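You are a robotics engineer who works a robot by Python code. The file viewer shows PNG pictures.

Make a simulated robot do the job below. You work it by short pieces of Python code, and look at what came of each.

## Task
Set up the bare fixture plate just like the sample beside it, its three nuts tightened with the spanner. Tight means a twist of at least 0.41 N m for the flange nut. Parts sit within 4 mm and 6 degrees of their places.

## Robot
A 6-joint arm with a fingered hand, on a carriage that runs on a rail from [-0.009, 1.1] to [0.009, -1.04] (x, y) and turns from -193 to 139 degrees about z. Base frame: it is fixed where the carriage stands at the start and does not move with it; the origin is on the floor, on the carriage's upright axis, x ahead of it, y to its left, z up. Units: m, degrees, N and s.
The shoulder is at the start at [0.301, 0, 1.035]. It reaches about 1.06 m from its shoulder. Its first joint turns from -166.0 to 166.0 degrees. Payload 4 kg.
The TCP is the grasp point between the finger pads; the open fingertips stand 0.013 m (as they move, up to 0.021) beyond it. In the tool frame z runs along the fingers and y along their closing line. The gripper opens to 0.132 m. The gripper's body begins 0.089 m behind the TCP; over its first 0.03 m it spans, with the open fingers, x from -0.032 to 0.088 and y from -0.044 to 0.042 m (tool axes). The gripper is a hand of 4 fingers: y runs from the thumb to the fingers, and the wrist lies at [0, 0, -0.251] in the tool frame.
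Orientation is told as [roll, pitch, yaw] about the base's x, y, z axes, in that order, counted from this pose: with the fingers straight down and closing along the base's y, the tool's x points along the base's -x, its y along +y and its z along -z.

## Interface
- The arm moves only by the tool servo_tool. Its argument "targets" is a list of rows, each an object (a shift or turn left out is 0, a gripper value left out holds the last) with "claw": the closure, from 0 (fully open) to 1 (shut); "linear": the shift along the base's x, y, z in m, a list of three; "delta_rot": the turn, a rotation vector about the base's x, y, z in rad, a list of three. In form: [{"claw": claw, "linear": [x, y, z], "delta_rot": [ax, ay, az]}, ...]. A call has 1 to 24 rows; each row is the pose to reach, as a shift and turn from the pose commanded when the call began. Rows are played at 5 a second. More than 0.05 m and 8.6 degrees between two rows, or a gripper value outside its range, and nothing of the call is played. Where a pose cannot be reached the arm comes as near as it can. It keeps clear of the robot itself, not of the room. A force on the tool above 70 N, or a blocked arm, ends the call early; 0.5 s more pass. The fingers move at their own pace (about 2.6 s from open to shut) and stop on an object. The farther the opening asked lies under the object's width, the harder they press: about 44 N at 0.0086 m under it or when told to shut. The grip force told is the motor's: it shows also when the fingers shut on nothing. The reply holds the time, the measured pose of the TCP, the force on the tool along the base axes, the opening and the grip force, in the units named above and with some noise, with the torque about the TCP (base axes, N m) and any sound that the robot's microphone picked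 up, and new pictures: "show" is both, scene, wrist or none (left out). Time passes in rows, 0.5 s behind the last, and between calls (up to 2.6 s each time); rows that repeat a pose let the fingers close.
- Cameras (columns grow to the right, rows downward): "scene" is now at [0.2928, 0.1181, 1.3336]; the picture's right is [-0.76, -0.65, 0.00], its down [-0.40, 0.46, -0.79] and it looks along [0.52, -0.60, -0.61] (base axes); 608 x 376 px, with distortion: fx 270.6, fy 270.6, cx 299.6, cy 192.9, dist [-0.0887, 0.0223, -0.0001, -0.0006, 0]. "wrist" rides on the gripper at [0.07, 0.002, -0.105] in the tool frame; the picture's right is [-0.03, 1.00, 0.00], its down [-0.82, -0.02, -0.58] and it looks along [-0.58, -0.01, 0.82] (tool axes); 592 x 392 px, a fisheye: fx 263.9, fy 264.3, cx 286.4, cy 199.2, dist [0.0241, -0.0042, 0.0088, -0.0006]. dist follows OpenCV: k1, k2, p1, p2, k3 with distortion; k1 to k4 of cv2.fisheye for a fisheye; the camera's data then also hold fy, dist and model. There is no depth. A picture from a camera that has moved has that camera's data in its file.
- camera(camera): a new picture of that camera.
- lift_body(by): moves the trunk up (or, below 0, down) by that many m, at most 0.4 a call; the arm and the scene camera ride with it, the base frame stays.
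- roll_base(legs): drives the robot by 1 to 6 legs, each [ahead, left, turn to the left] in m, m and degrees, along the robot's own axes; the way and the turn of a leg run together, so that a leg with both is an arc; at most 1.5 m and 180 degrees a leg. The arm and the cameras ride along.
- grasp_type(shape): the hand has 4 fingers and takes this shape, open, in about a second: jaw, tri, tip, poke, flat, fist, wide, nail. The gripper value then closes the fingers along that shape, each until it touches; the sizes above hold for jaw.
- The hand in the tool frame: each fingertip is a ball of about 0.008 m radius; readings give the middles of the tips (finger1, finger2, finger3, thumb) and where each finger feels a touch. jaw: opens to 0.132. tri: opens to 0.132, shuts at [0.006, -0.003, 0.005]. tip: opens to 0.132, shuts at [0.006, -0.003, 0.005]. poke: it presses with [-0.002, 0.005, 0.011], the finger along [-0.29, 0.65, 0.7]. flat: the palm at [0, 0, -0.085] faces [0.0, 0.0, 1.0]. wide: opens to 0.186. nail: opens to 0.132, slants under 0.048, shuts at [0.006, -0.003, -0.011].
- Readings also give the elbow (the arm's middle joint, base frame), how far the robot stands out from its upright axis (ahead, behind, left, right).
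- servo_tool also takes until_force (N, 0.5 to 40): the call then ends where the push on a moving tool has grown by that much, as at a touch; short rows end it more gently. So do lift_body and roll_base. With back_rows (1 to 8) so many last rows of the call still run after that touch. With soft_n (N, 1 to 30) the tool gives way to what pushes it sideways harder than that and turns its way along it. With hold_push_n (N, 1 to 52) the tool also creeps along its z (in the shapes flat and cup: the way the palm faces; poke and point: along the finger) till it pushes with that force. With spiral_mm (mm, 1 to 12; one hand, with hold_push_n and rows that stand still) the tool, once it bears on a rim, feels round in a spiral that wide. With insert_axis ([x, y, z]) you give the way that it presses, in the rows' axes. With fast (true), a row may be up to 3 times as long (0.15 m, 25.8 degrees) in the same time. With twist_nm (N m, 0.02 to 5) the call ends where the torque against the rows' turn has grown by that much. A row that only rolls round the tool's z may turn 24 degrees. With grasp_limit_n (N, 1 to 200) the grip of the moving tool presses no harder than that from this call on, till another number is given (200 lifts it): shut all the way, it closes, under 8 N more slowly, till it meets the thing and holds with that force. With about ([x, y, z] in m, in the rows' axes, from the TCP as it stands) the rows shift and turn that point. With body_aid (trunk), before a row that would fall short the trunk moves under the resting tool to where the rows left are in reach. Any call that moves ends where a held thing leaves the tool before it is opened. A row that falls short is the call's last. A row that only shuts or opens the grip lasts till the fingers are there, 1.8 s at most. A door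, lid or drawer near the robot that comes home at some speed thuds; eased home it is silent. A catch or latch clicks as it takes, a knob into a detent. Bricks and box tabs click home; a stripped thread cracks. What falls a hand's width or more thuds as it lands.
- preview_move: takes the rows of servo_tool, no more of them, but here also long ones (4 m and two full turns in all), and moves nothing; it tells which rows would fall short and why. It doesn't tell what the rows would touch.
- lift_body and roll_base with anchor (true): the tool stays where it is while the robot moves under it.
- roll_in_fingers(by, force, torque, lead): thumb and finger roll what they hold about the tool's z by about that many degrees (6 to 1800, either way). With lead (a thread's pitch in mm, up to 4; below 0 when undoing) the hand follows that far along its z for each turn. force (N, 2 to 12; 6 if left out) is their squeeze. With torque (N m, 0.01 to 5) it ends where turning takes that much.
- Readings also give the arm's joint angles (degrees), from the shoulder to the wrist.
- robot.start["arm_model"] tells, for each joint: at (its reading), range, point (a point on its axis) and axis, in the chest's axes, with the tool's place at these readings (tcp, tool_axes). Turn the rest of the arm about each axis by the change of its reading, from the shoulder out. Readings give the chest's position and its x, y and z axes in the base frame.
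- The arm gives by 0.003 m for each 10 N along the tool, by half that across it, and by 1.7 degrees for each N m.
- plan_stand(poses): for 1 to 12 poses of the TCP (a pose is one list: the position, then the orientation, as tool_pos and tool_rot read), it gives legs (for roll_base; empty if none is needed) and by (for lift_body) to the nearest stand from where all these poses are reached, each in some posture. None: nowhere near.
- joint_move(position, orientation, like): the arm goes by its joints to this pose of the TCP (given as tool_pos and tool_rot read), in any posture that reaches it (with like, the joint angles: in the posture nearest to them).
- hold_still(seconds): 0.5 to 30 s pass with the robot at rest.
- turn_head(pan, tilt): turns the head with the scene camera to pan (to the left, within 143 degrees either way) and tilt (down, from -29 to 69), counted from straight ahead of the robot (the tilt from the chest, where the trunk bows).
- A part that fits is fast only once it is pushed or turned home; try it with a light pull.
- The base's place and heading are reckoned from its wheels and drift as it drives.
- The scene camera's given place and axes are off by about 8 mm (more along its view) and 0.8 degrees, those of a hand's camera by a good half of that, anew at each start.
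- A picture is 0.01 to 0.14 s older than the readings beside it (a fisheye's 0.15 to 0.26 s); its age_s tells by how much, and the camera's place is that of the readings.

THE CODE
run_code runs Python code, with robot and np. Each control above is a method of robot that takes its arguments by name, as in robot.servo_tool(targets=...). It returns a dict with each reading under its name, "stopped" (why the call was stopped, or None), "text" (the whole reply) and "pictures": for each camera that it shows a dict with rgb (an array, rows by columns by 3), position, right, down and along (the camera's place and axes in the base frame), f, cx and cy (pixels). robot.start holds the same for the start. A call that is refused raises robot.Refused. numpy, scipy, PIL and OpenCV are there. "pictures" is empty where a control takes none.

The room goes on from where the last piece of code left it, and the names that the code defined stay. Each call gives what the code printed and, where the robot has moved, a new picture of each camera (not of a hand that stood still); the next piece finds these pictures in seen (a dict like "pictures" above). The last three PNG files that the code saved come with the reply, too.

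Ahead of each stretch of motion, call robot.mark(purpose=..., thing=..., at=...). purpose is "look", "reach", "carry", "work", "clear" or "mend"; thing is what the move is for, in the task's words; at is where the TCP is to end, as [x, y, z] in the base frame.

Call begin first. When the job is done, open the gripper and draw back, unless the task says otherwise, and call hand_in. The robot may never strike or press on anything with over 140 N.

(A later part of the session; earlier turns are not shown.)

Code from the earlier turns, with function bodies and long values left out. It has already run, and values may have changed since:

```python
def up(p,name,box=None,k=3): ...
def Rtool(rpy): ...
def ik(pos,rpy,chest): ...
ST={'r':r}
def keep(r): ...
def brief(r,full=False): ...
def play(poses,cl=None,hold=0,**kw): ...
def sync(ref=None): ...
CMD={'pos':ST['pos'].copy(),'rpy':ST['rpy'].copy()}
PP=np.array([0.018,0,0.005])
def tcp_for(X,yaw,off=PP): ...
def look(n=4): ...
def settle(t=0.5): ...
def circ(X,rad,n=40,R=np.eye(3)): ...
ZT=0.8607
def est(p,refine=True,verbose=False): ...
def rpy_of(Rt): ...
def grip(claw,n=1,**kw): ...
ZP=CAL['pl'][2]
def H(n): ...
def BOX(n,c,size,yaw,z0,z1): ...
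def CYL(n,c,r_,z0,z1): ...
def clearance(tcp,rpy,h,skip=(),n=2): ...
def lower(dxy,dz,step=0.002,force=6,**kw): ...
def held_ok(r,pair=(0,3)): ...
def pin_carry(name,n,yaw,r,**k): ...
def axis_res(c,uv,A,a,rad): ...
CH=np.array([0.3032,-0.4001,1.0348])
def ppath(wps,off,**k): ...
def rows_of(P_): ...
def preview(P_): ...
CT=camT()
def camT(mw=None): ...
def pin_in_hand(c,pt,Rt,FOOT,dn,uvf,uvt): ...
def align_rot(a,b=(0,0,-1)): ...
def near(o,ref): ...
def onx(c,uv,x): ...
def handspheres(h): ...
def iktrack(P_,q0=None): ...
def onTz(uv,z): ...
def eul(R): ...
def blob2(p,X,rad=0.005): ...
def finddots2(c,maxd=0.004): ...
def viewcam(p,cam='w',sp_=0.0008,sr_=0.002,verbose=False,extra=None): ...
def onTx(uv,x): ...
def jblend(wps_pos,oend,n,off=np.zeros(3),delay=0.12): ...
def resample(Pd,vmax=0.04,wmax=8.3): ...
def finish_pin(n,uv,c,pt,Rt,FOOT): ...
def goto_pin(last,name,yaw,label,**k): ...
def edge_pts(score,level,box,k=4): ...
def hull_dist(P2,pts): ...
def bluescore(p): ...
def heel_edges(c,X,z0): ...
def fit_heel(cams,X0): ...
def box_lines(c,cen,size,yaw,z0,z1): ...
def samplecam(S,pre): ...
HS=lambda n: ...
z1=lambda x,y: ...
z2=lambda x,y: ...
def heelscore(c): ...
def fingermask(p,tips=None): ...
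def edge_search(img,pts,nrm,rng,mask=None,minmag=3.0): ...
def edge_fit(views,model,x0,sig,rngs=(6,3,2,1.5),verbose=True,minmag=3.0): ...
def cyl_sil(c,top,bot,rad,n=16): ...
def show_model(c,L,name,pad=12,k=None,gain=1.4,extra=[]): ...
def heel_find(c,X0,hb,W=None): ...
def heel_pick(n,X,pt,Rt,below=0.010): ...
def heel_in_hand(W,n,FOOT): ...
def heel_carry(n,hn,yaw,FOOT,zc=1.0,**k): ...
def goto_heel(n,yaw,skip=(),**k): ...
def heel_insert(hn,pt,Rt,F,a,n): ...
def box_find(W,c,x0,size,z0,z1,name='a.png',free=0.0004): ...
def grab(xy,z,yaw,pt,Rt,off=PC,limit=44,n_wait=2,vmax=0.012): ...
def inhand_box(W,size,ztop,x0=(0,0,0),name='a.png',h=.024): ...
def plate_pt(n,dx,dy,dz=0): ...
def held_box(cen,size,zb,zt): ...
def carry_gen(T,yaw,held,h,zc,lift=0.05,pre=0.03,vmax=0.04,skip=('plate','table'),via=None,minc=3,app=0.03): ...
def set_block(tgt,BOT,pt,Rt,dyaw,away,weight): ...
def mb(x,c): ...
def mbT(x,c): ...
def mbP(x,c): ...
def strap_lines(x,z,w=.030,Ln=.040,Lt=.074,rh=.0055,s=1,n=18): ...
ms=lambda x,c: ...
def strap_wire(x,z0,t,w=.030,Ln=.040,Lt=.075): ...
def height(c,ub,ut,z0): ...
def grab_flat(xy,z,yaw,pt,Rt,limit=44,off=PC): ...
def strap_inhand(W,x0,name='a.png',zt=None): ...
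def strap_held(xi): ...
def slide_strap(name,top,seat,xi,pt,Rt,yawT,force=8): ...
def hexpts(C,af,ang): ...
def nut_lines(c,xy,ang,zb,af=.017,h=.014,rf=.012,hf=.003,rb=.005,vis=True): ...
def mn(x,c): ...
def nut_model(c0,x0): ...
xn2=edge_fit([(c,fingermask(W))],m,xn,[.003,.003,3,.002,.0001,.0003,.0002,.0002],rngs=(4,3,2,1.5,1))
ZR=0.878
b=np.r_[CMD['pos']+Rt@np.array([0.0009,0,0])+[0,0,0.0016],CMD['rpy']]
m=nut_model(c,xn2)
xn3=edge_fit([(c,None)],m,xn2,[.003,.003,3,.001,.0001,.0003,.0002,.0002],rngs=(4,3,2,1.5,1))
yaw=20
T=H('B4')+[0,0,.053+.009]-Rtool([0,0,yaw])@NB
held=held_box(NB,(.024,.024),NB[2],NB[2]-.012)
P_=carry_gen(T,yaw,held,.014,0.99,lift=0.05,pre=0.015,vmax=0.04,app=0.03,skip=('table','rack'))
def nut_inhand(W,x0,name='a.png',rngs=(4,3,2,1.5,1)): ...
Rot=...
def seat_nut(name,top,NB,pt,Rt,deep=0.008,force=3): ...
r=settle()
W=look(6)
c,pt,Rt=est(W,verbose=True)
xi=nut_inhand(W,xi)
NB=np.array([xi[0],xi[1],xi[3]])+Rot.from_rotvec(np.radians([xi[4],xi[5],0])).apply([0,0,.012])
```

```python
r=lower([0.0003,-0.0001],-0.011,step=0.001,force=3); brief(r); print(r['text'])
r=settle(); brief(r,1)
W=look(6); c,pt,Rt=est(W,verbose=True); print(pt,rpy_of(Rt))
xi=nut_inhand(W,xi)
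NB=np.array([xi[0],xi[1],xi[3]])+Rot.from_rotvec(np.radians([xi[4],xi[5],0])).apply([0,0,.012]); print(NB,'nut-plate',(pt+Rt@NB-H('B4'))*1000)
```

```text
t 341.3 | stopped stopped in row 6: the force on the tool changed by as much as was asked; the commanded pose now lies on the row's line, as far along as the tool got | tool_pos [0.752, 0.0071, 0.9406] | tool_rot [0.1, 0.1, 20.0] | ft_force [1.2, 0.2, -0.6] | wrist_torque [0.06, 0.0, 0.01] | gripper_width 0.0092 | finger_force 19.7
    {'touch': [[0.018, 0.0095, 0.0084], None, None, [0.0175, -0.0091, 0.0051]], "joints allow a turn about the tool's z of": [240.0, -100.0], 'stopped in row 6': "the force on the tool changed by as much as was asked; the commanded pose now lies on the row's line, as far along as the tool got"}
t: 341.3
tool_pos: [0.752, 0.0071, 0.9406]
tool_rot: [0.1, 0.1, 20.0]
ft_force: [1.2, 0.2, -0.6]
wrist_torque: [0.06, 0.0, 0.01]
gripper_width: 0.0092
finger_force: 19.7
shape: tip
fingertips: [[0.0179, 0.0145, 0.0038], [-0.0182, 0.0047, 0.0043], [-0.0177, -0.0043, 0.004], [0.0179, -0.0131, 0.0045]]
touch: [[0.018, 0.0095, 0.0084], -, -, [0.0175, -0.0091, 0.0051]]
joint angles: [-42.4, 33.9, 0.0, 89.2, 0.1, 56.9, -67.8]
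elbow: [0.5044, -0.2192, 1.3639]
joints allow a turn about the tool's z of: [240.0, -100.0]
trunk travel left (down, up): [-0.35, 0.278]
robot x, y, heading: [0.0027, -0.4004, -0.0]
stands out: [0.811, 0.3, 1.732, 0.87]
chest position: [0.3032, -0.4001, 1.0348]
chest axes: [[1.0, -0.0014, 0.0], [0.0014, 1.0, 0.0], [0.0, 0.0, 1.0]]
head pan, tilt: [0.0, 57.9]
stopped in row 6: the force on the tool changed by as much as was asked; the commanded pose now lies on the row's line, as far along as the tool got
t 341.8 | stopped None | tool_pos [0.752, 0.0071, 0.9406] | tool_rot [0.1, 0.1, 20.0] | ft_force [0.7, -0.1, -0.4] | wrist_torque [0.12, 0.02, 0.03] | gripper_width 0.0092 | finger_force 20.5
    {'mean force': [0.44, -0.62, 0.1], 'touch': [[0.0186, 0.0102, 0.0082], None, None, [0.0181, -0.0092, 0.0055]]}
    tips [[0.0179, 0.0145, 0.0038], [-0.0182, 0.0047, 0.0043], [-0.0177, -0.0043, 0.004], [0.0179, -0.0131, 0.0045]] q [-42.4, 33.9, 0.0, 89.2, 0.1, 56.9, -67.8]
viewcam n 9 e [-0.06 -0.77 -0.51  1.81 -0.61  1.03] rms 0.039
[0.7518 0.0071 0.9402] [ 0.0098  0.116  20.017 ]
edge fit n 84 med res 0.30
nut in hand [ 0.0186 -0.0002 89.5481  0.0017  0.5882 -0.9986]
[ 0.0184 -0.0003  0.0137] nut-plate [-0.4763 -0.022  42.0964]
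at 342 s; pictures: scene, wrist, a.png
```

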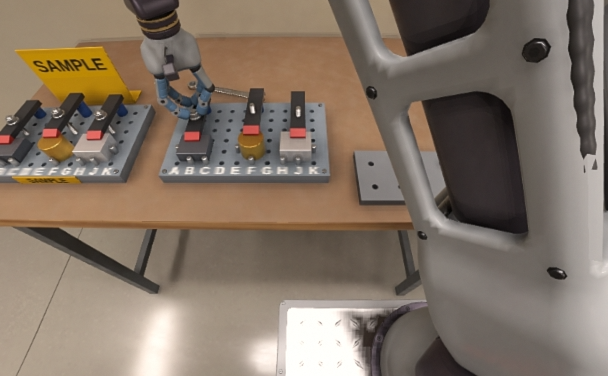

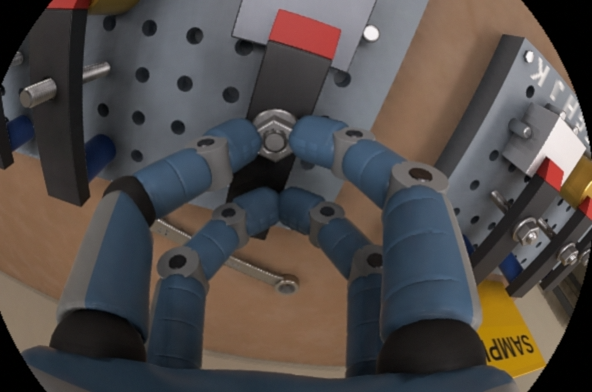

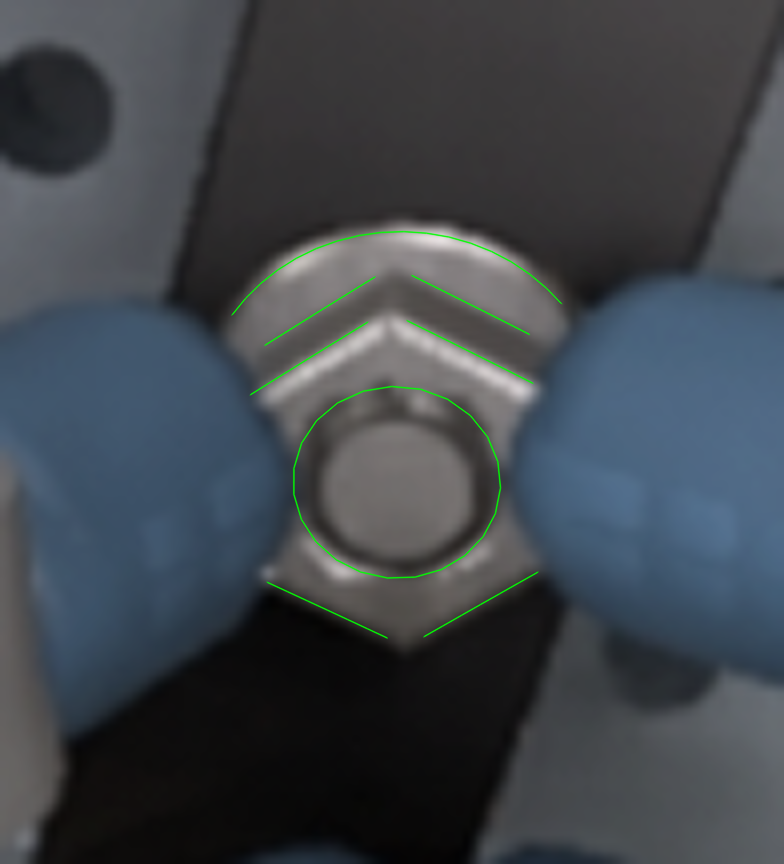

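```python
robot.mark(purpose='work',thing='flange nut',at=list(CMD['pos']-[0,0,.006]))
r=keep(robot.roll_in_fingers(by=24,lead=1.5,force=6)); print(r['text']); sync()
r=settle()
W=look(6); c,pt,Rt=est(W,verbose=True); print(pt,rpy_of(Rt))
up(W,'a.png',(215,85,335,195),8)
```

```text
t: 352.7
tool_pos: [0.7526, 0.0063, 0.9425]
tool_rot: [-0.5, 0.4, -2.8]
ft_force: [0.3, 0.0, -0.2]
mean force: [0.29, 0.75, 0.94]
wrist_torque: [0.0, 0.02, 0.03]
gripper_width: 0.0122
finger_force: 0.1
shape: tip
fingertips: [[0.0186, 0.0118, 0.0058], [-0.0186, 0.0088, 0.0052], [-0.0178, -0.0077, 0.0054], [0.0182, -0.0202, 0.0061]]
touch: [[0.0167, 0.0047, 0.0099], -, -, [0.0175, -0.0151, 0.0079]]
joint angles: [-42.4, 34.1, 0.0, 88.9, -0.2, 57.6, -44.9]
elbow: [0.5041, -0.2198, 1.3623]
trunk travel left (down, up): [-0.35, 0.278]
robot x, y, heading: [0.0027, -0.4004, -0.0]
stands out: [0.811, 0.3, 1.732, 0.87]
chest position: [0.3032, -0.4002, 1.0348]
chest axes: [[1.0, -0.0015, 0.0], [0.0015, 1.0, 0.0], [0.0, 0.0, 1.0]]
head pan, tilt: [0.0, 57.9]
fingers rolled: 24.0
strokes: 1
viewcam n 6 e [ 0.39 -0.31  0.03  1.01  1.07 -1.58] rms 0.062
[0.7518 0.0057 0.9404] [-0.5826  0.3003 -2.6559]
at 353 s; pictures: scene, wrist, a.png
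```

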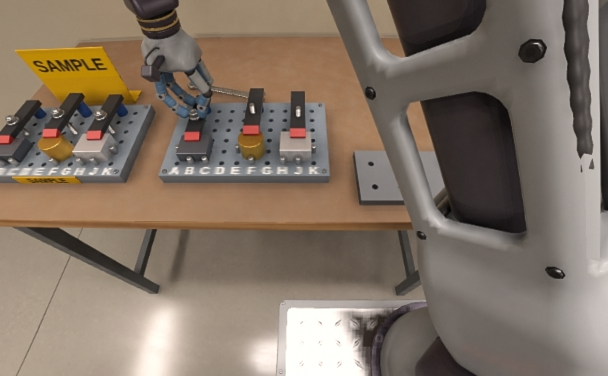

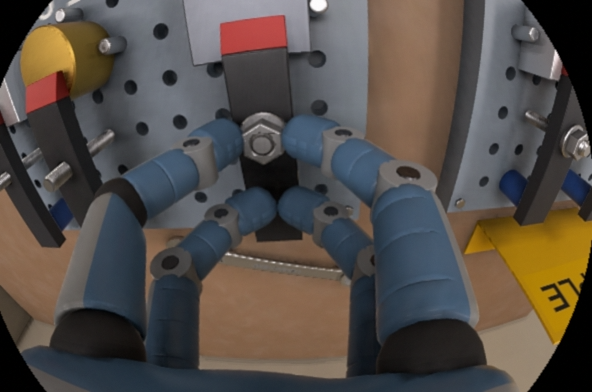

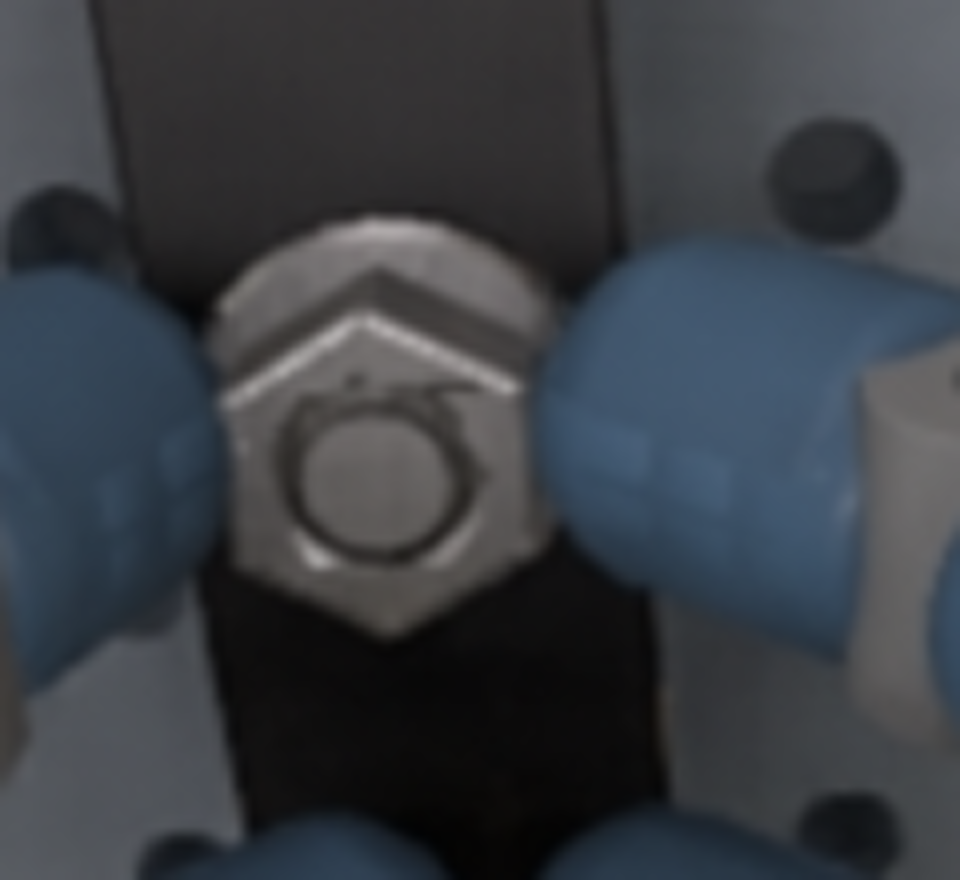

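```python
def nut_world(W,c,name,x0,fn='a.png',rngs=(4,3,2,1.5,1),sz=.002,mask=True):
    """x0=(ang,ztop); nut coaxial with the stud"""
    X0=np.r_[H(name)[:2],x0[0],x0[1],.0167,.0083,.0116,.0055]; m=nut_model(c,X0)
    m2=lambda x,c: [l for i,l in enumerate(m(x,c)) if i!=6]
    x=edge_fit([(c,fingermask(W) if mask else None)],m2,X0,[.0004,.0004,8,sz,.0001,.0003,.0002,.0002],rngs=rngs)
    show_model(c,m2(x,c)+[circ(H(name)+[0,0,STUD[name]],.0042)],fn,pad=22,gain=1.2); print('nut',name,'off',(x[:2]-H(name)[:2])*1000,'ang',x[2],'top above plate %.1f'%((x[3]-ZP)*1000)); return x
STUD={'B4':.054,'F4':.070,'J4':.062}
xw=nut_world(W,c,'B4',(87,ZP+.054),mask=False)
print(CMD)
TILT=-4.0
for yw in(117,60,0,-60,-120,-183):
    o=np.array([0,TILT,yw]); p_=tcp_for(H('B4')+[0,0,.053],o,PP); print(yw,np.round(ik(p_,o,CH)[0],1),clearance(p_,o,.022,('studB4',),2))
```

```text
edge fit n 65 med res 0.25
nut B4 off [-0.2703  0.0753] ang 88.75605871731614 top above plate 53.1
{'pos': array([0.7526, 0.0063, 0.9425]), 'rpy': array([-0.5,  0.4, -2.8])}
117 [ -42.9   31.7   92.9    4.7   54.5 -166.9] [(7.6, 'strapB4'), (22.1, 'dark')]
60 [ -42.9   31.7   92.9    1.5   51.6 -108. ] [(7.6, 'strapB4'), (23.7, 'dark')]
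0 [-42.8  31.7  92.9  -3.4  52.6 -45.1] [(9.0, 'strapB4'), (28.1, 'heelB6')]
-60 [-42.8  31.7  92.9  -4.7  56.4  15.5] [(7.6, 'strapB4'), (23.6, 'dark')]
-120 [-42.9  31.7  92.9  -1.4  59.3  73.6] [(7.6, 'strapB4'), (22.1, 'dark')]
-183 [-42.9  31.7  92.9   3.4  58.3 134. ] [(8.9, 'strapB4'), (22.1, 'dark')]
at 353 s; pictures: a.png
```

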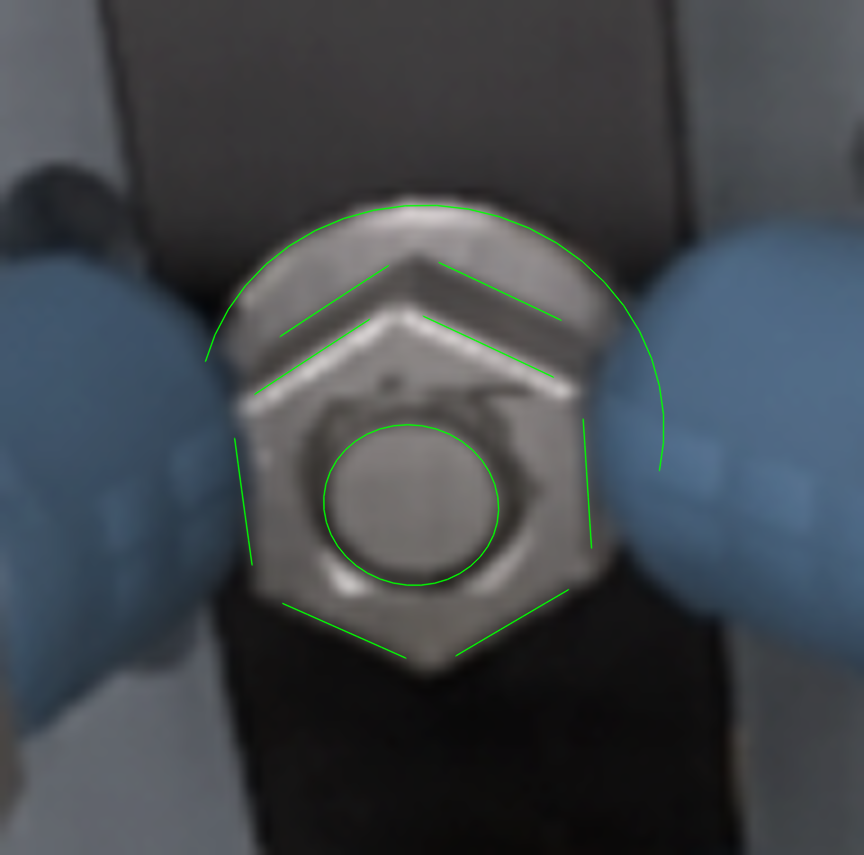

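```python
sync(); print(ST['pos']-pt)
def cone(C0,C1,y0,y1,step=16,tilt=TILT,off=PP):
    """rows that turn the pinch point about the upright from y0 to y1, while it goes from C0 to C1"""
    n=max(3,int(np.ceil(abs(y1-y0)/step))+1); w=np.ones(n)
    if n>=4: w[0]=w[-1]=.5
    s=np.cumsum(w)/w.sum(); P_=[]
    for t in s:
        o=np.array([0,tilt,y0+(y1-y0)*t]); P_.append(np.r_[C0+(C1-C0)*t-Rtool(o)@off,o])
    return np.array(P_)
CEN=np.r_[H('B4')[:2],xw[3]-.001]+(ST['pos']-pt)
b=np.r_[CMD['pos'],CMD['rpy']]; o1=np.array([0,TILT/2,0.]); o2=np.array([0,TILT,6.])
P_=np.vstack([b,np.r_[tcp_for(CEN+[0,.001,0],o1,PP),o1],np.r_[tcp_for(CEN,o2,PP),o2],cone(CEN,CEN,6,115)])
cl=[0.76]*len(P_)
r=play(P_,cl,fast=True); r=settle(); brief(r,1)
W=look(6); c,pt,Rt=est(W,verbose=True); print(pt,rpy_of(Rt),'pinch-stud',(pt+Rt@PP-H('B4'))*1000)
xw=nut_world(W,c,'B4',xw[2:4])
```

```text
[0.0009 0.0004 0.0021]
t 356.9 | stopped None | tool_pos [0.7275, 0.0171, 0.9436] | tool_rot [0.0, -4.0, 115.4] | ft_force [-0.2, 0.4, 0.4] | wrist_torque [-0.04, -0.02, 0.02] | gripper_width 0.0317 | finger_force 0.0
    {'mean force': [-0.18, 0.27, 0.04]}
    tips [[0.0183, 0.0236, 0.0051], [-0.0179, 0.0234, 0.0042], [-0.0177, -0.0224, 0.0051], [0.0184, -0.0238, 0.0044]] q [-43.1, 31.8, 0.0, 92.6, 4.8, 54.5, -165.1]
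viewcam n 7 e [ 0.16 -1.18 -0.02  0.06  1.9   0.13] rms 0.064
[0.7274 0.0165 0.943 ] [  0.053   -4.0862 115.4032] pinch-stud [-0.0891  0.0396 52.2732]
edge fit n 72 med res 0.22
nut B4 off [-0.0019 -0.0805] ang 87.80101424699627 top above plate 52.6
at 357 s; pictures: scene, wrist, a.png
```

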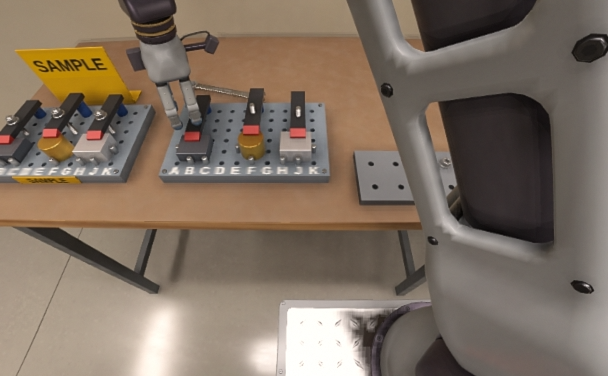

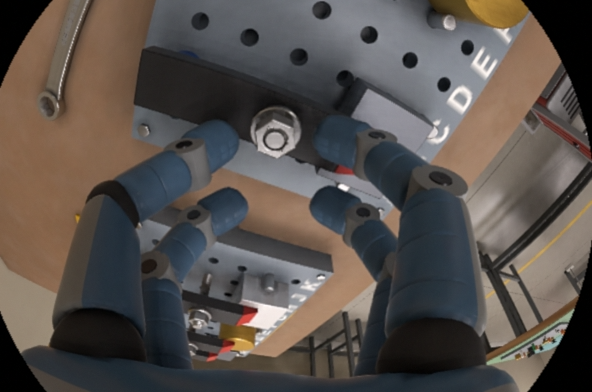

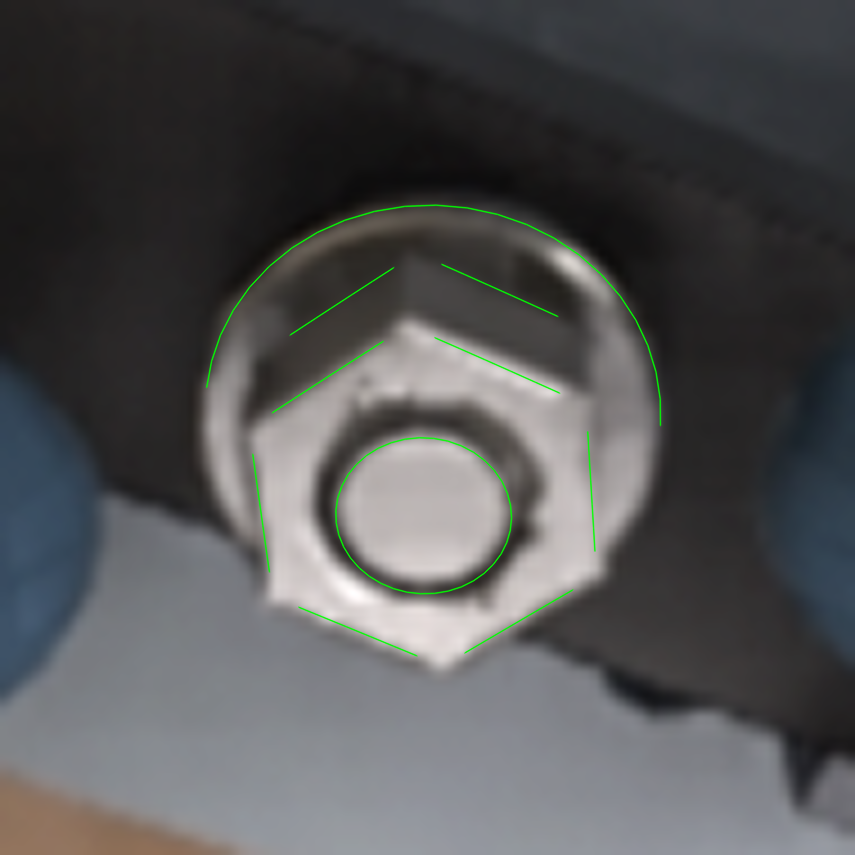

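```python
CEN=CEN-[0,0,.0008]
b=np.r_[tcp_for(CEN,CMD['rpy'],PP),CMD['rpy']]
r=play(np.array([b,b]),[None,1.0],grasp_limit_n=10); brief(r,1)
if not held_ok(r,(0,3)): r=settle(); brief(r,1)
PITCH=0.0015
for y1 in(-35,-185):
    y0=CMD['rpy'][2]; C1=CEN-[0,0,PITCH*(y0-y1)/360]
    r=play(cone(CEN,C1,y0,y1),None,fast=True,twist_nm=0.2); brief(r,1); CEN=C1
    if r['stopped']: break
r=settle(); brief(r)
W=look(6); c,pt,Rt=est(W,verbose=True); print(pt,rpy_of(Rt),'pinch-stud',(pt+Rt@PP-H('B4'))*1000)
xw=nut_world(W,c,'B4',[rpy_of(Rt)[2]+90,xw[3]-.001])
```

```text
t 358.5 | stopped None | tool_pos [0.727, 0.0151, 0.9417] | tool_rot [0.1, -4.0, 115.3] | ft_force [-0.8, -0.5, 0.0] | wrist_torque [-0.01, 0.0, 0.01] | gripper_width 0.0099 | finger_force 5.9
    {"joints allow a turn about the tool's z of": [330.0, 0.0]}
    tips [[0.0181, 0.0172, 0.0046], [-0.0183, 0.0085, 0.0053], [-0.0183, -0.0066, 0.0056], [0.0182, -0.0155, 0.0049]] q [-43.1, 31.9, 0.0, 92.7, 4.8, 54.4, -165.1]
t 359.0 | stopped None | tool_pos [0.727, 0.0151, 0.9416] | tool_rot [0.1, -4.0, 115.3] | ft_force [0.4, -1.0, 1.0] | wrist_torque [0.03, 0.01, -0.05] | gripper_width 0.01 | finger_force 10.2
    {'mean force': [0.02, -0.54, -0.14], 'touch': [[0.0187, 0.009, 0.0045], None, None, [0.0191, -0.0082, 0.0053]]}
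    tips [[0.0177, 0.0142, 0.0051], [-0.018, 0.0059, 0.0053], [-0.018, -0.0059, 0.0056], [0.0182, -0.015, 0.0055]] q [-43.1, 31.9, 0.0, 92.7, 4.8, 54.4, -165.1]
t 361.7 | stopped None | tool_pos [0.7488, -0.009, 0.9424] | tool_rot [0.0, -4.1, -34.8] | ft_force [0.2, 0.8, 0.6] | wrist_torque [-0.02, -0.02, 0.02] | gripper_width 0.0102 | finger_force 9.8
    {'touch': [[0.018, 0.0094, 0.0052], None, None, [0.017, -0.0091, 0.004]], "joints allow a turn about the tool's z of": [180.0, -160.0]}
    tips [[0.0176, 0.0136, 0.0044], [-0.0179, 0.0059, 0.0041], [-0.018, -0.0047, 0.0038], [0.0178, -0.0132, 0.0044]] q [-43.1, 31.9, 0.0, 92.8, -5.0, 54.5, -9.3]
t 364.3 | stopped None | tool_pos [0.7171, 0.0021, 0.9413] | tool_rot [-0.1, -4.5, 175.0] | ft_force [-0.4, 0.0, 0.3] | wrist_torque [-0.01, 0.04, 0.0] | gripper_width 0.0101 | finger_force 10.0
    {'touch': [[0.0176, 0.0084, 0.0042], None, None, [0.0183, -0.0091, 0.0043]], "joints allow a turn about the tool's z of": [30.0, -300.0]}
    tips [[0.0176, 0.0136, 0.0044], [-0.0179, 0.0059, 0.0041], [-0.018, -0.0047, 0.0038], [0.0178, -0.0132, 0.0044]] q [-42.9, 32.0, 0.0, 92.8, 3.9, 58.1, 135.6]
t 364.8 | stopped None | tool_pos [0.717, 0.0021, 0.9415] | tool_rot [-0.2, -4.3, 175.3] | ft_force [-1.0, 0.0, -0.7] | wrist_torque [-0.01, 0.02, 0.03] | gripper_width 0.0097 | finger_force 10.4
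    {'mean force': [-0.61, 0.1, -0.04], 'touch': [[0.0185, 0.0089, 0.006], None, None, [0.0188, -0.0091, 0.0037]]}
viewcam n 10 e [-0.51 -0.52  1.29 -1.    0.48  0.75] rms 0.054
[0.7176 0.0016 0.9408] [ -0.2533  -4.3943 175.2819] pinch-stud [ 0.007  -0.3857 49.9147]
edge fit n 37 med res 0.09
nut B4 off [-0.1853  0.006 ] ang 271.71519512896776 top above plate 50.8
at 365 s; pictures: scene, wrist, a.png
```

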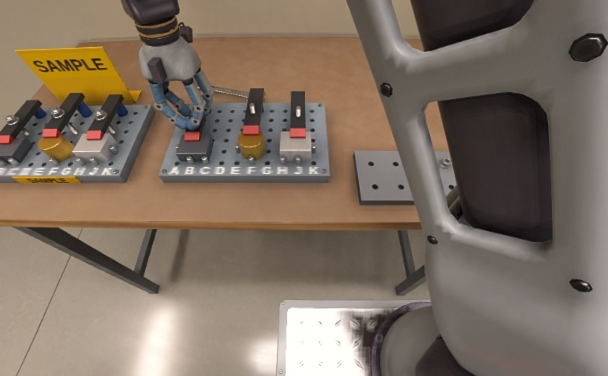

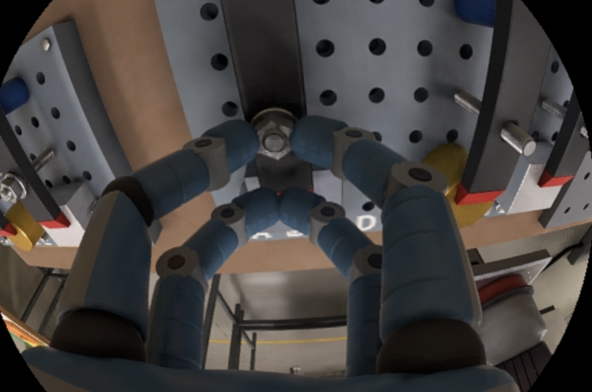

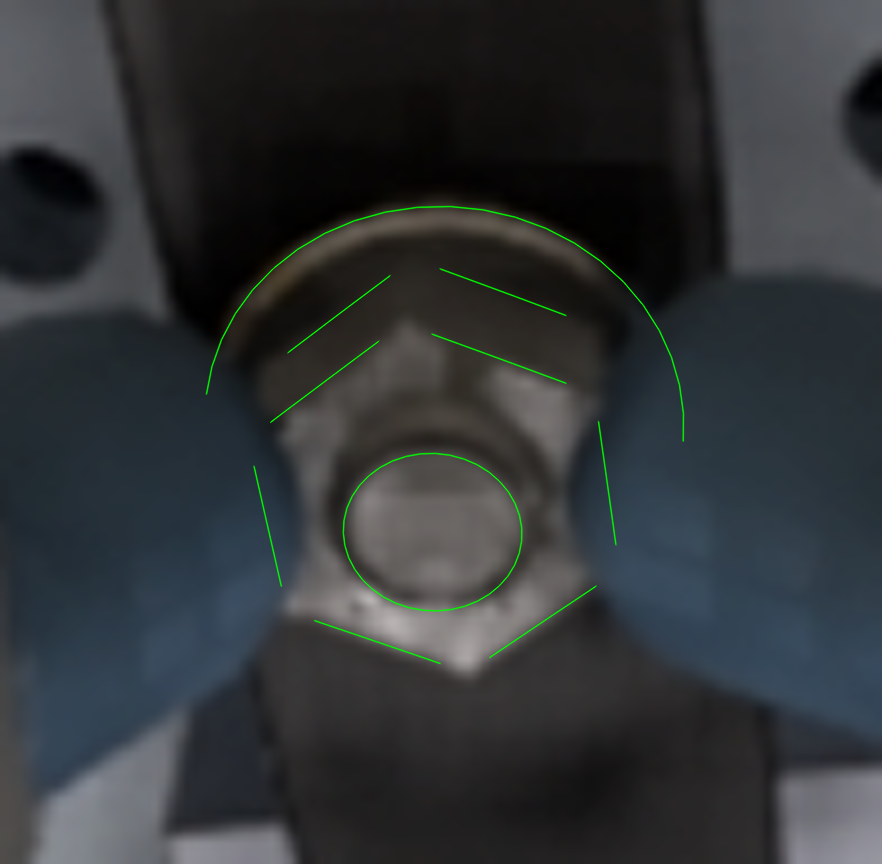

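```python
def play_yaw(P_,cl=None,**kw):
    """like play, for rows that differ from the commanded pose only by a turn about the upright (any size)"""
    assert len(P_)<=24 and np.abs(P_[:,3:5]-CMD['rpy'][:2]).max()<1e-6
    rows=[]
    for i,P in enumerate(P_):
        row={'linear':[float(x) for x in P[:3]-CMD['pos']],'delta_rot':[0.,0.,float(np.radians(P[5]-CMD['rpy'][2]))]}
        if cl is not None and cl[i] is not None: row['claw']=float(cl[i])
        rows.append(row)
    r=keep(robot.servo_tool(targets=rows,**kw))
    if r['stopped']:
        import re
        k=re.search(r'row (\d+)',r['stopped']); sync(P_[min(int(k.group(1)),len(P_))-1][3:] if k else P_[-1][3:])
    else: CMD['pos']=P_[-1][:3].copy(); CMD['rpy']=P_[-1][3:].copy()
    return r
def wind_back(C,y1,claw=0.76):
    b=np.r_[CMD['pos'],CMD['rpy']]; r=play(np.array([b]),[claw])
    if r.get('touch') is not None or r['gripper_width']<0.024: r=settle()
    assert r.get('touch') is None, r.get('touch')
    return play_yaw(cone(C,C,CMD['rpy'][2],y1,step=20),fast=True)
try:
    r=wind_back(CEN,120); brief(r,1)
except robot.Refused as e: print('refused',e)
W=look(4); c,pt,Rt=est(W,verbose=True); print(pt,rpy_of(Rt),'pinch-stud',(pt+Rt@PP-H('B4'))*1000)
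xw=nut_world(W,c,'B4',[xw[2],xw[3]])
```

```text
t 370.1 | stopped None | tool_pos [0.7255, 0.0175, 0.9416] | tool_rot [-0.2, -3.8, 120.5] | ft_force [-0.4, 0.3, 0.1] | wrist_torque [-0.02, 0.0, 0.01] | gripper_width 0.0325 | finger_force 0.1
    {"joints allow a turn about the tool's z of": [340.0, 0.0]}
    tips [[0.0181, 0.0226, 0.0055], [-0.0182, 0.0245, 0.0042], [-0.0182, -0.0246, 0.0051], [0.0181, -0.0242, 0.0051]] q [-43.1, 31.9, 0.0, 92.9, 4.7, 54.2, -170.1]
viewcam n 6 e [ 1.99 -1.03  0.57  0.09 -4.88 12.35] rms 0.08
[0.7277 0.0171 0.9416] [ -0.3021  -3.9768 120.3839] pinch-stud [ 1.5223  1.375  50.9098]
edge fit n 49 med res 0.31
nut B4 off [-0.9177 -0.3264] ang 271.17355435967175 top above plate 49.7
at 370 s; pictures: scene, wrist, a.png
```

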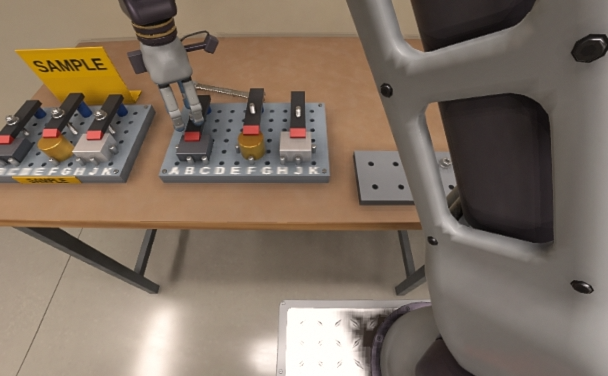

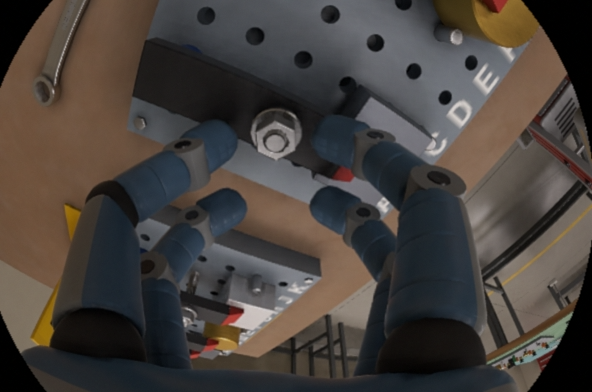

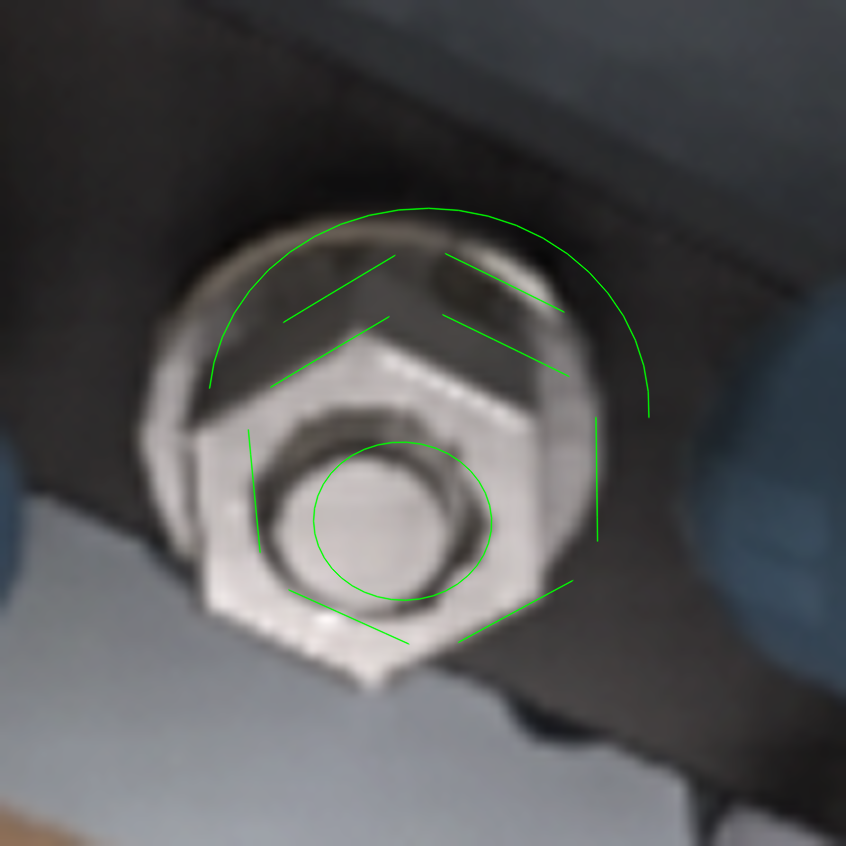

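```python
def pinch(limit=10):
    r=grip(1.0,1,grasp_limit_n=limit)
    for i in range(2):
        if held_ok(r,(0,3)): break
        r=settle()
    assert held_ok(r,(0,3)); return r
def stroke(C,deg=300,twist=0.2):
    y0=CMD['rpy'][2]; C1=C-[0,0,PITCH*deg/360]
    r=play_yaw(cone(C,C1,y0,y0-deg),None,fast=True,twist_nm=twist); brief(r,1)
    if r['stopped']: C1=C-[0,0,PITCH*(y0-CMD['rpy'][2])/360]
    return r,C1
r=pinch(); r,CEN=stroke(CEN,305)
r=settle(); brief(r)
W=look(6); c,pt,Rt=est(W,verbose=True); print(pt,rpy_of(Rt),'pinch-stud',(pt+Rt@PP-H('B4'))*1000)
xw=nut_world(W,c,'B4',[rpy_of(Rt)[2]+95,ZP+.0498])
```

```text
t 377.0 | stopped None | tool_pos [0.7173, 0.0031, 0.9419] | tool_rot [0.2, -4.1, 175.2] | ft_force [-1.1, 0.5, 0.2] | wrist_torque [-0.01, 0.02, 0.02] | gripper_width 0.0099 | finger_force 10.3
    {'touch': [[0.0175, 0.0089, 0.0059], None, None, [0.0192, -0.008, 0.0044]], "joints allow a turn about the tool's z of": [30.0, -300.0]}
    tips [[0.0181, 0.0142, 0.0049], [-0.0177, 0.0052, 0.0041], [-0.0181, -0.0057, 0.0038], [0.0174, -0.0147, 0.0045]] q [-43.1, 32.1, 0.0, 92.7, 3.5, 58.2, 136.0]
t 377.5 | stopped None | tool_pos [0.7173, 0.0031, 0.9419] | tool_rot [0.3, -4.2, 175.3] | ft_force [-1.7, -0.1, -0.3] | wrist_torque [-0.03, 0.02, 0.01] | gripper_width 0.0099 | finger_force 10.2
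    {'mean force': [-0.73, -0.2, 0.18], 'touch': [[0.0171, 0.0091, 0.006], None, None, [0.0194, -0.0075, 0.0039]]}
viewcam n 10 e [ 0.97 -0.6   0.91 -0.8   0.45  0.55] rms 0.044
[0.7172 0.002  0.9396] [  0.1494  -4.2838 175.2768] pinch-stud [-0.3111 -0.0851 48.822 ]
edge fit n 42 med res 0.13
nut B4 off [ 0.0728 -0.096 ] ang 266.8915768335277 top above plate 49.6
at 377 s; pictures: scene, wrist, a.png
```

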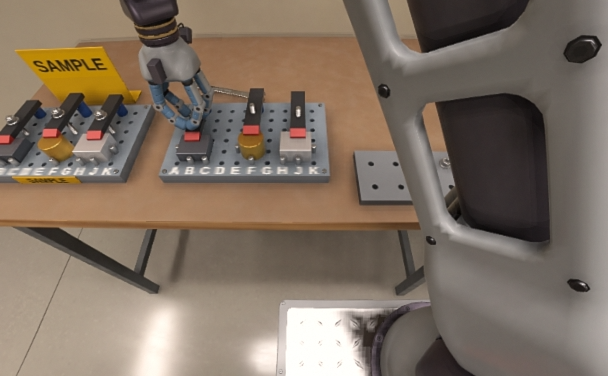

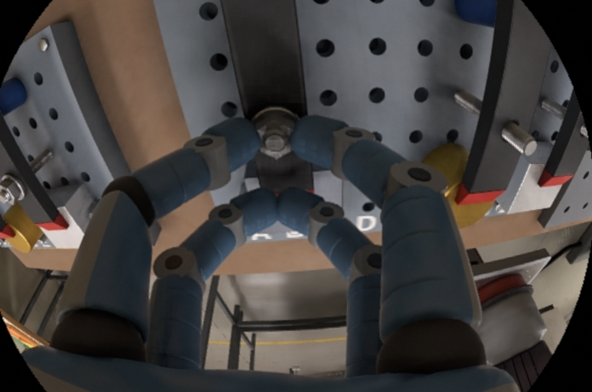

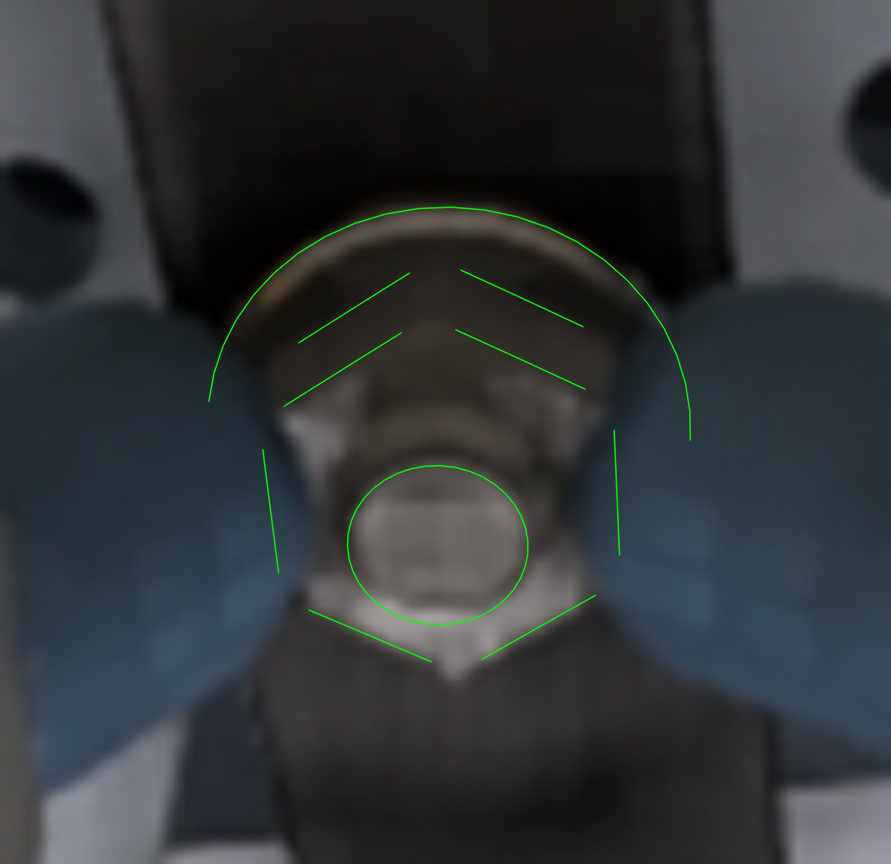

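```python
r=wind_back(CEN,116); r=pinch(14); r,CEN=stroke(CEN,301,0.12)
r=settle(); brief(r)
W=look(6); c,pt,Rt=est(W,verbose=True); print(pt,rpy_of(Rt),'pinch-stud',(pt+Rt@PP-H('B4'))*1000)
xw=nut_world(W,c,'B4',[rpy_of(Rt)[2]+93,ZP+.0485])
```

```text
t 389.5 | stopped None | tool_pos [0.718, 0.002, 0.938] | tool_rot [0.4, -4.3, 175.4] | ft_force [-0.6, -1.3, 0.6] | wrist_torque [-0.04, -0.04, 0.01] | gripper_width 0.0106 | finger_force 14.0
    {'touch': [[0.0179, 0.0089, 0.0052], None, None, [0.0186, -0.0084, 0.0043]], "joints allow a turn about the tool's z of": [30.0, -300.0]}
    tips [[0.0184, 0.0134, 0.0046], [-0.0176, 0.0063, 0.0039], [-0.0182, -0.0046, 0.004], [0.0196, -0.0133, 0.0042]] q [-43.1, 32.3, 0.0, 92.7, 3.5, 58.2, 135.7]
t 390.0 | stopped None | tool_pos [0.718, 0.0021, 0.938] | tool_rot [0.4, -4.3, 175.4] | ft_force [0.5, -2.8, 0.4] | wrist_torque [-0.08, 0.0, -0.03] | gripper_width 0.0106 | finger_force 14.3
    {'mean force': [0.03, -3.17, 0.28], 'touch': [[0.0186, 0.0094, 0.0071], None, None, [0.0194, -0.0091, 0.0038]]}
viewcam n 9 e [ 1.15 -0.85  0.1  -0.22  0.17 -0.81] rms 0.039
[0.7176 0.0014 0.9383] [  0.2817  -4.3479 175.387 ] pinch-stud [ 0.0197 -0.6037 47.4707]
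edge fit n 34 med res 0.09
nut B4 off [-0.2267 -0.0137] ang 268.89413159687774 top above plate 48.1
at 390 s; pictures: scene, wrist, a.png
```

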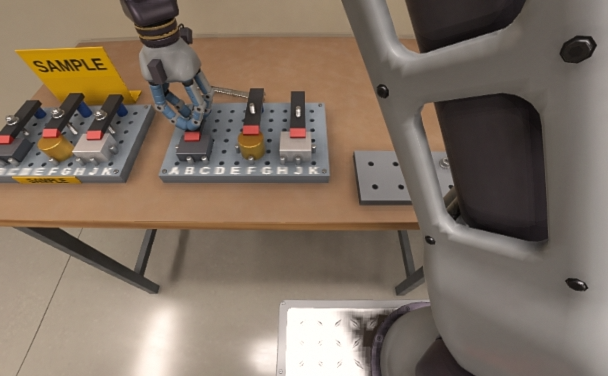

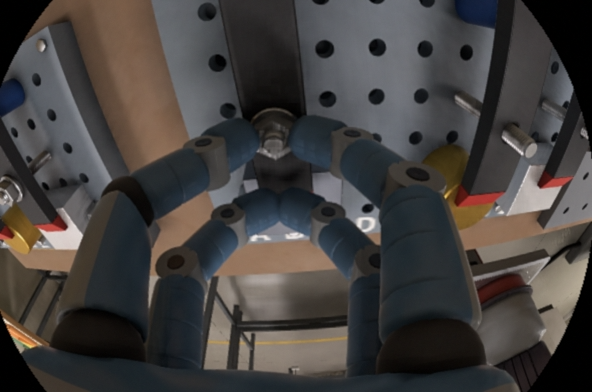

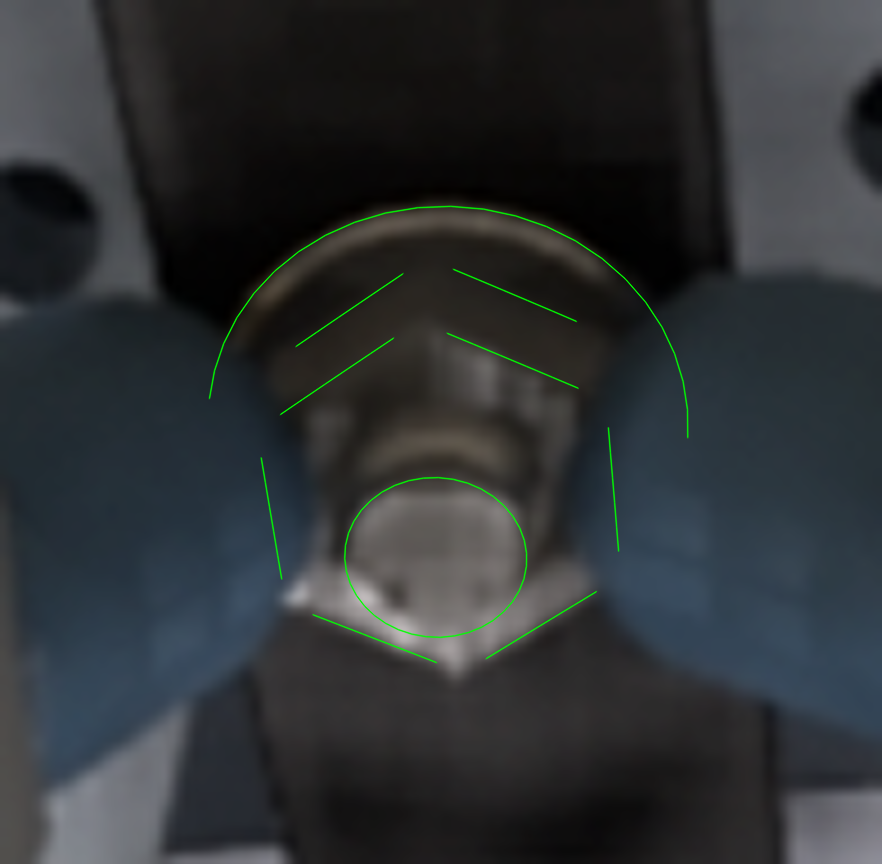

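```python
def stroke(C,deg=300,twist=0.2,step=16):
    y0=CMD['rpy'][2]; C1=C-[0,0,PITCH*deg/360]
    r=play_yaw(cone(C,C1,y0,y0-deg,step=step),None,fast=True,twist_nm=twist); brief(r,1)
    if r['stopped']: C1=C-[0,0,PITCH*(y0-CMD['rpy'][2])/360]
    return r,C1
CEN=CEN+[0,0,0.0002]
r=wind_back(CEN,118); r=pinch(14); r,CEN=stroke(CEN,290,0.09,step=13)
r=settle(); brief(r)
W=look(6); c,pt,Rt=est(W,verbose=True); print(pt,rpy_of(Rt),'pinch-stud',(pt+Rt@PP-H('B4'))*1000)
xw=nut_world(W,c,'B4',[rpy_of(Rt)[2]+100,ZP+.0475],rngs=(5,4,3,2,1.5,1))
```

```text
t 401.0 | stopped stopped in row 16: the torque grew by the amount asked; the commanded pose is now the measured one | tool_pos [0.7427, -0.0165, 0.9384] | tool_rot [-0.1, -3.9, -67.5] | ft_force [-0.4, 0.8, -0.3] | wrist_torque [0.03, -0.03, 0.11] | gripper_width 0.0072 | finger_force 14.0
    {'touch': [[0.0178, 0.0087, 0.005], None, None, [0.0187, -0.0075, 0.0048]], "joints allow a turn about the tool's z of": [150.0, -190.0], 'stopped in row 16': 'the torque grew by the amount asked; the commanded pose is now the measured one'}
    tips [[0.0178, 0.0142, 0.0047], [-0.0177, 0.006, 0.0049], [-0.0184, -0.005, 0.0058], [0.0181, -0.0131, 0.0046]] q [-43.1, 32.1, 0.0, 93.0, -4.5, 56.4, 23.0]
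t 401.5 | stopped None | tool_pos [0.7426, -0.0165, 0.9384] | tool_rot [0.0, -3.9, -67.6] | ft_force [-0.9, 0.4, -0.5] | wrist_torque [0.03, -0.03, 0.08] | gripper_width 0.0072 | finger_force 13.8
    {'mean force': [-0.86, -0.08, 0.28], 'touch': [[0.0176, 0.0091, 0.0045], None, None, [0.0193, -0.0086, 0.0054]]}
viewcam n 7 e [-0.32 -0.49  0.07 -0.07  0.4   0.88] rms 0.104
[ 0.742  -0.0157  0.9375] [ -0.1195  -4.0799 -67.477 ] pinch-stud [ 0.1804 -0.0049 46.7449]
edge fit n 42 med res 0.25
nut B4 off [-0.1388  0.1111] ang 27.779955777516324 top above plate 48.3
at 402 s; pictures: scene, wrist, a.png
```

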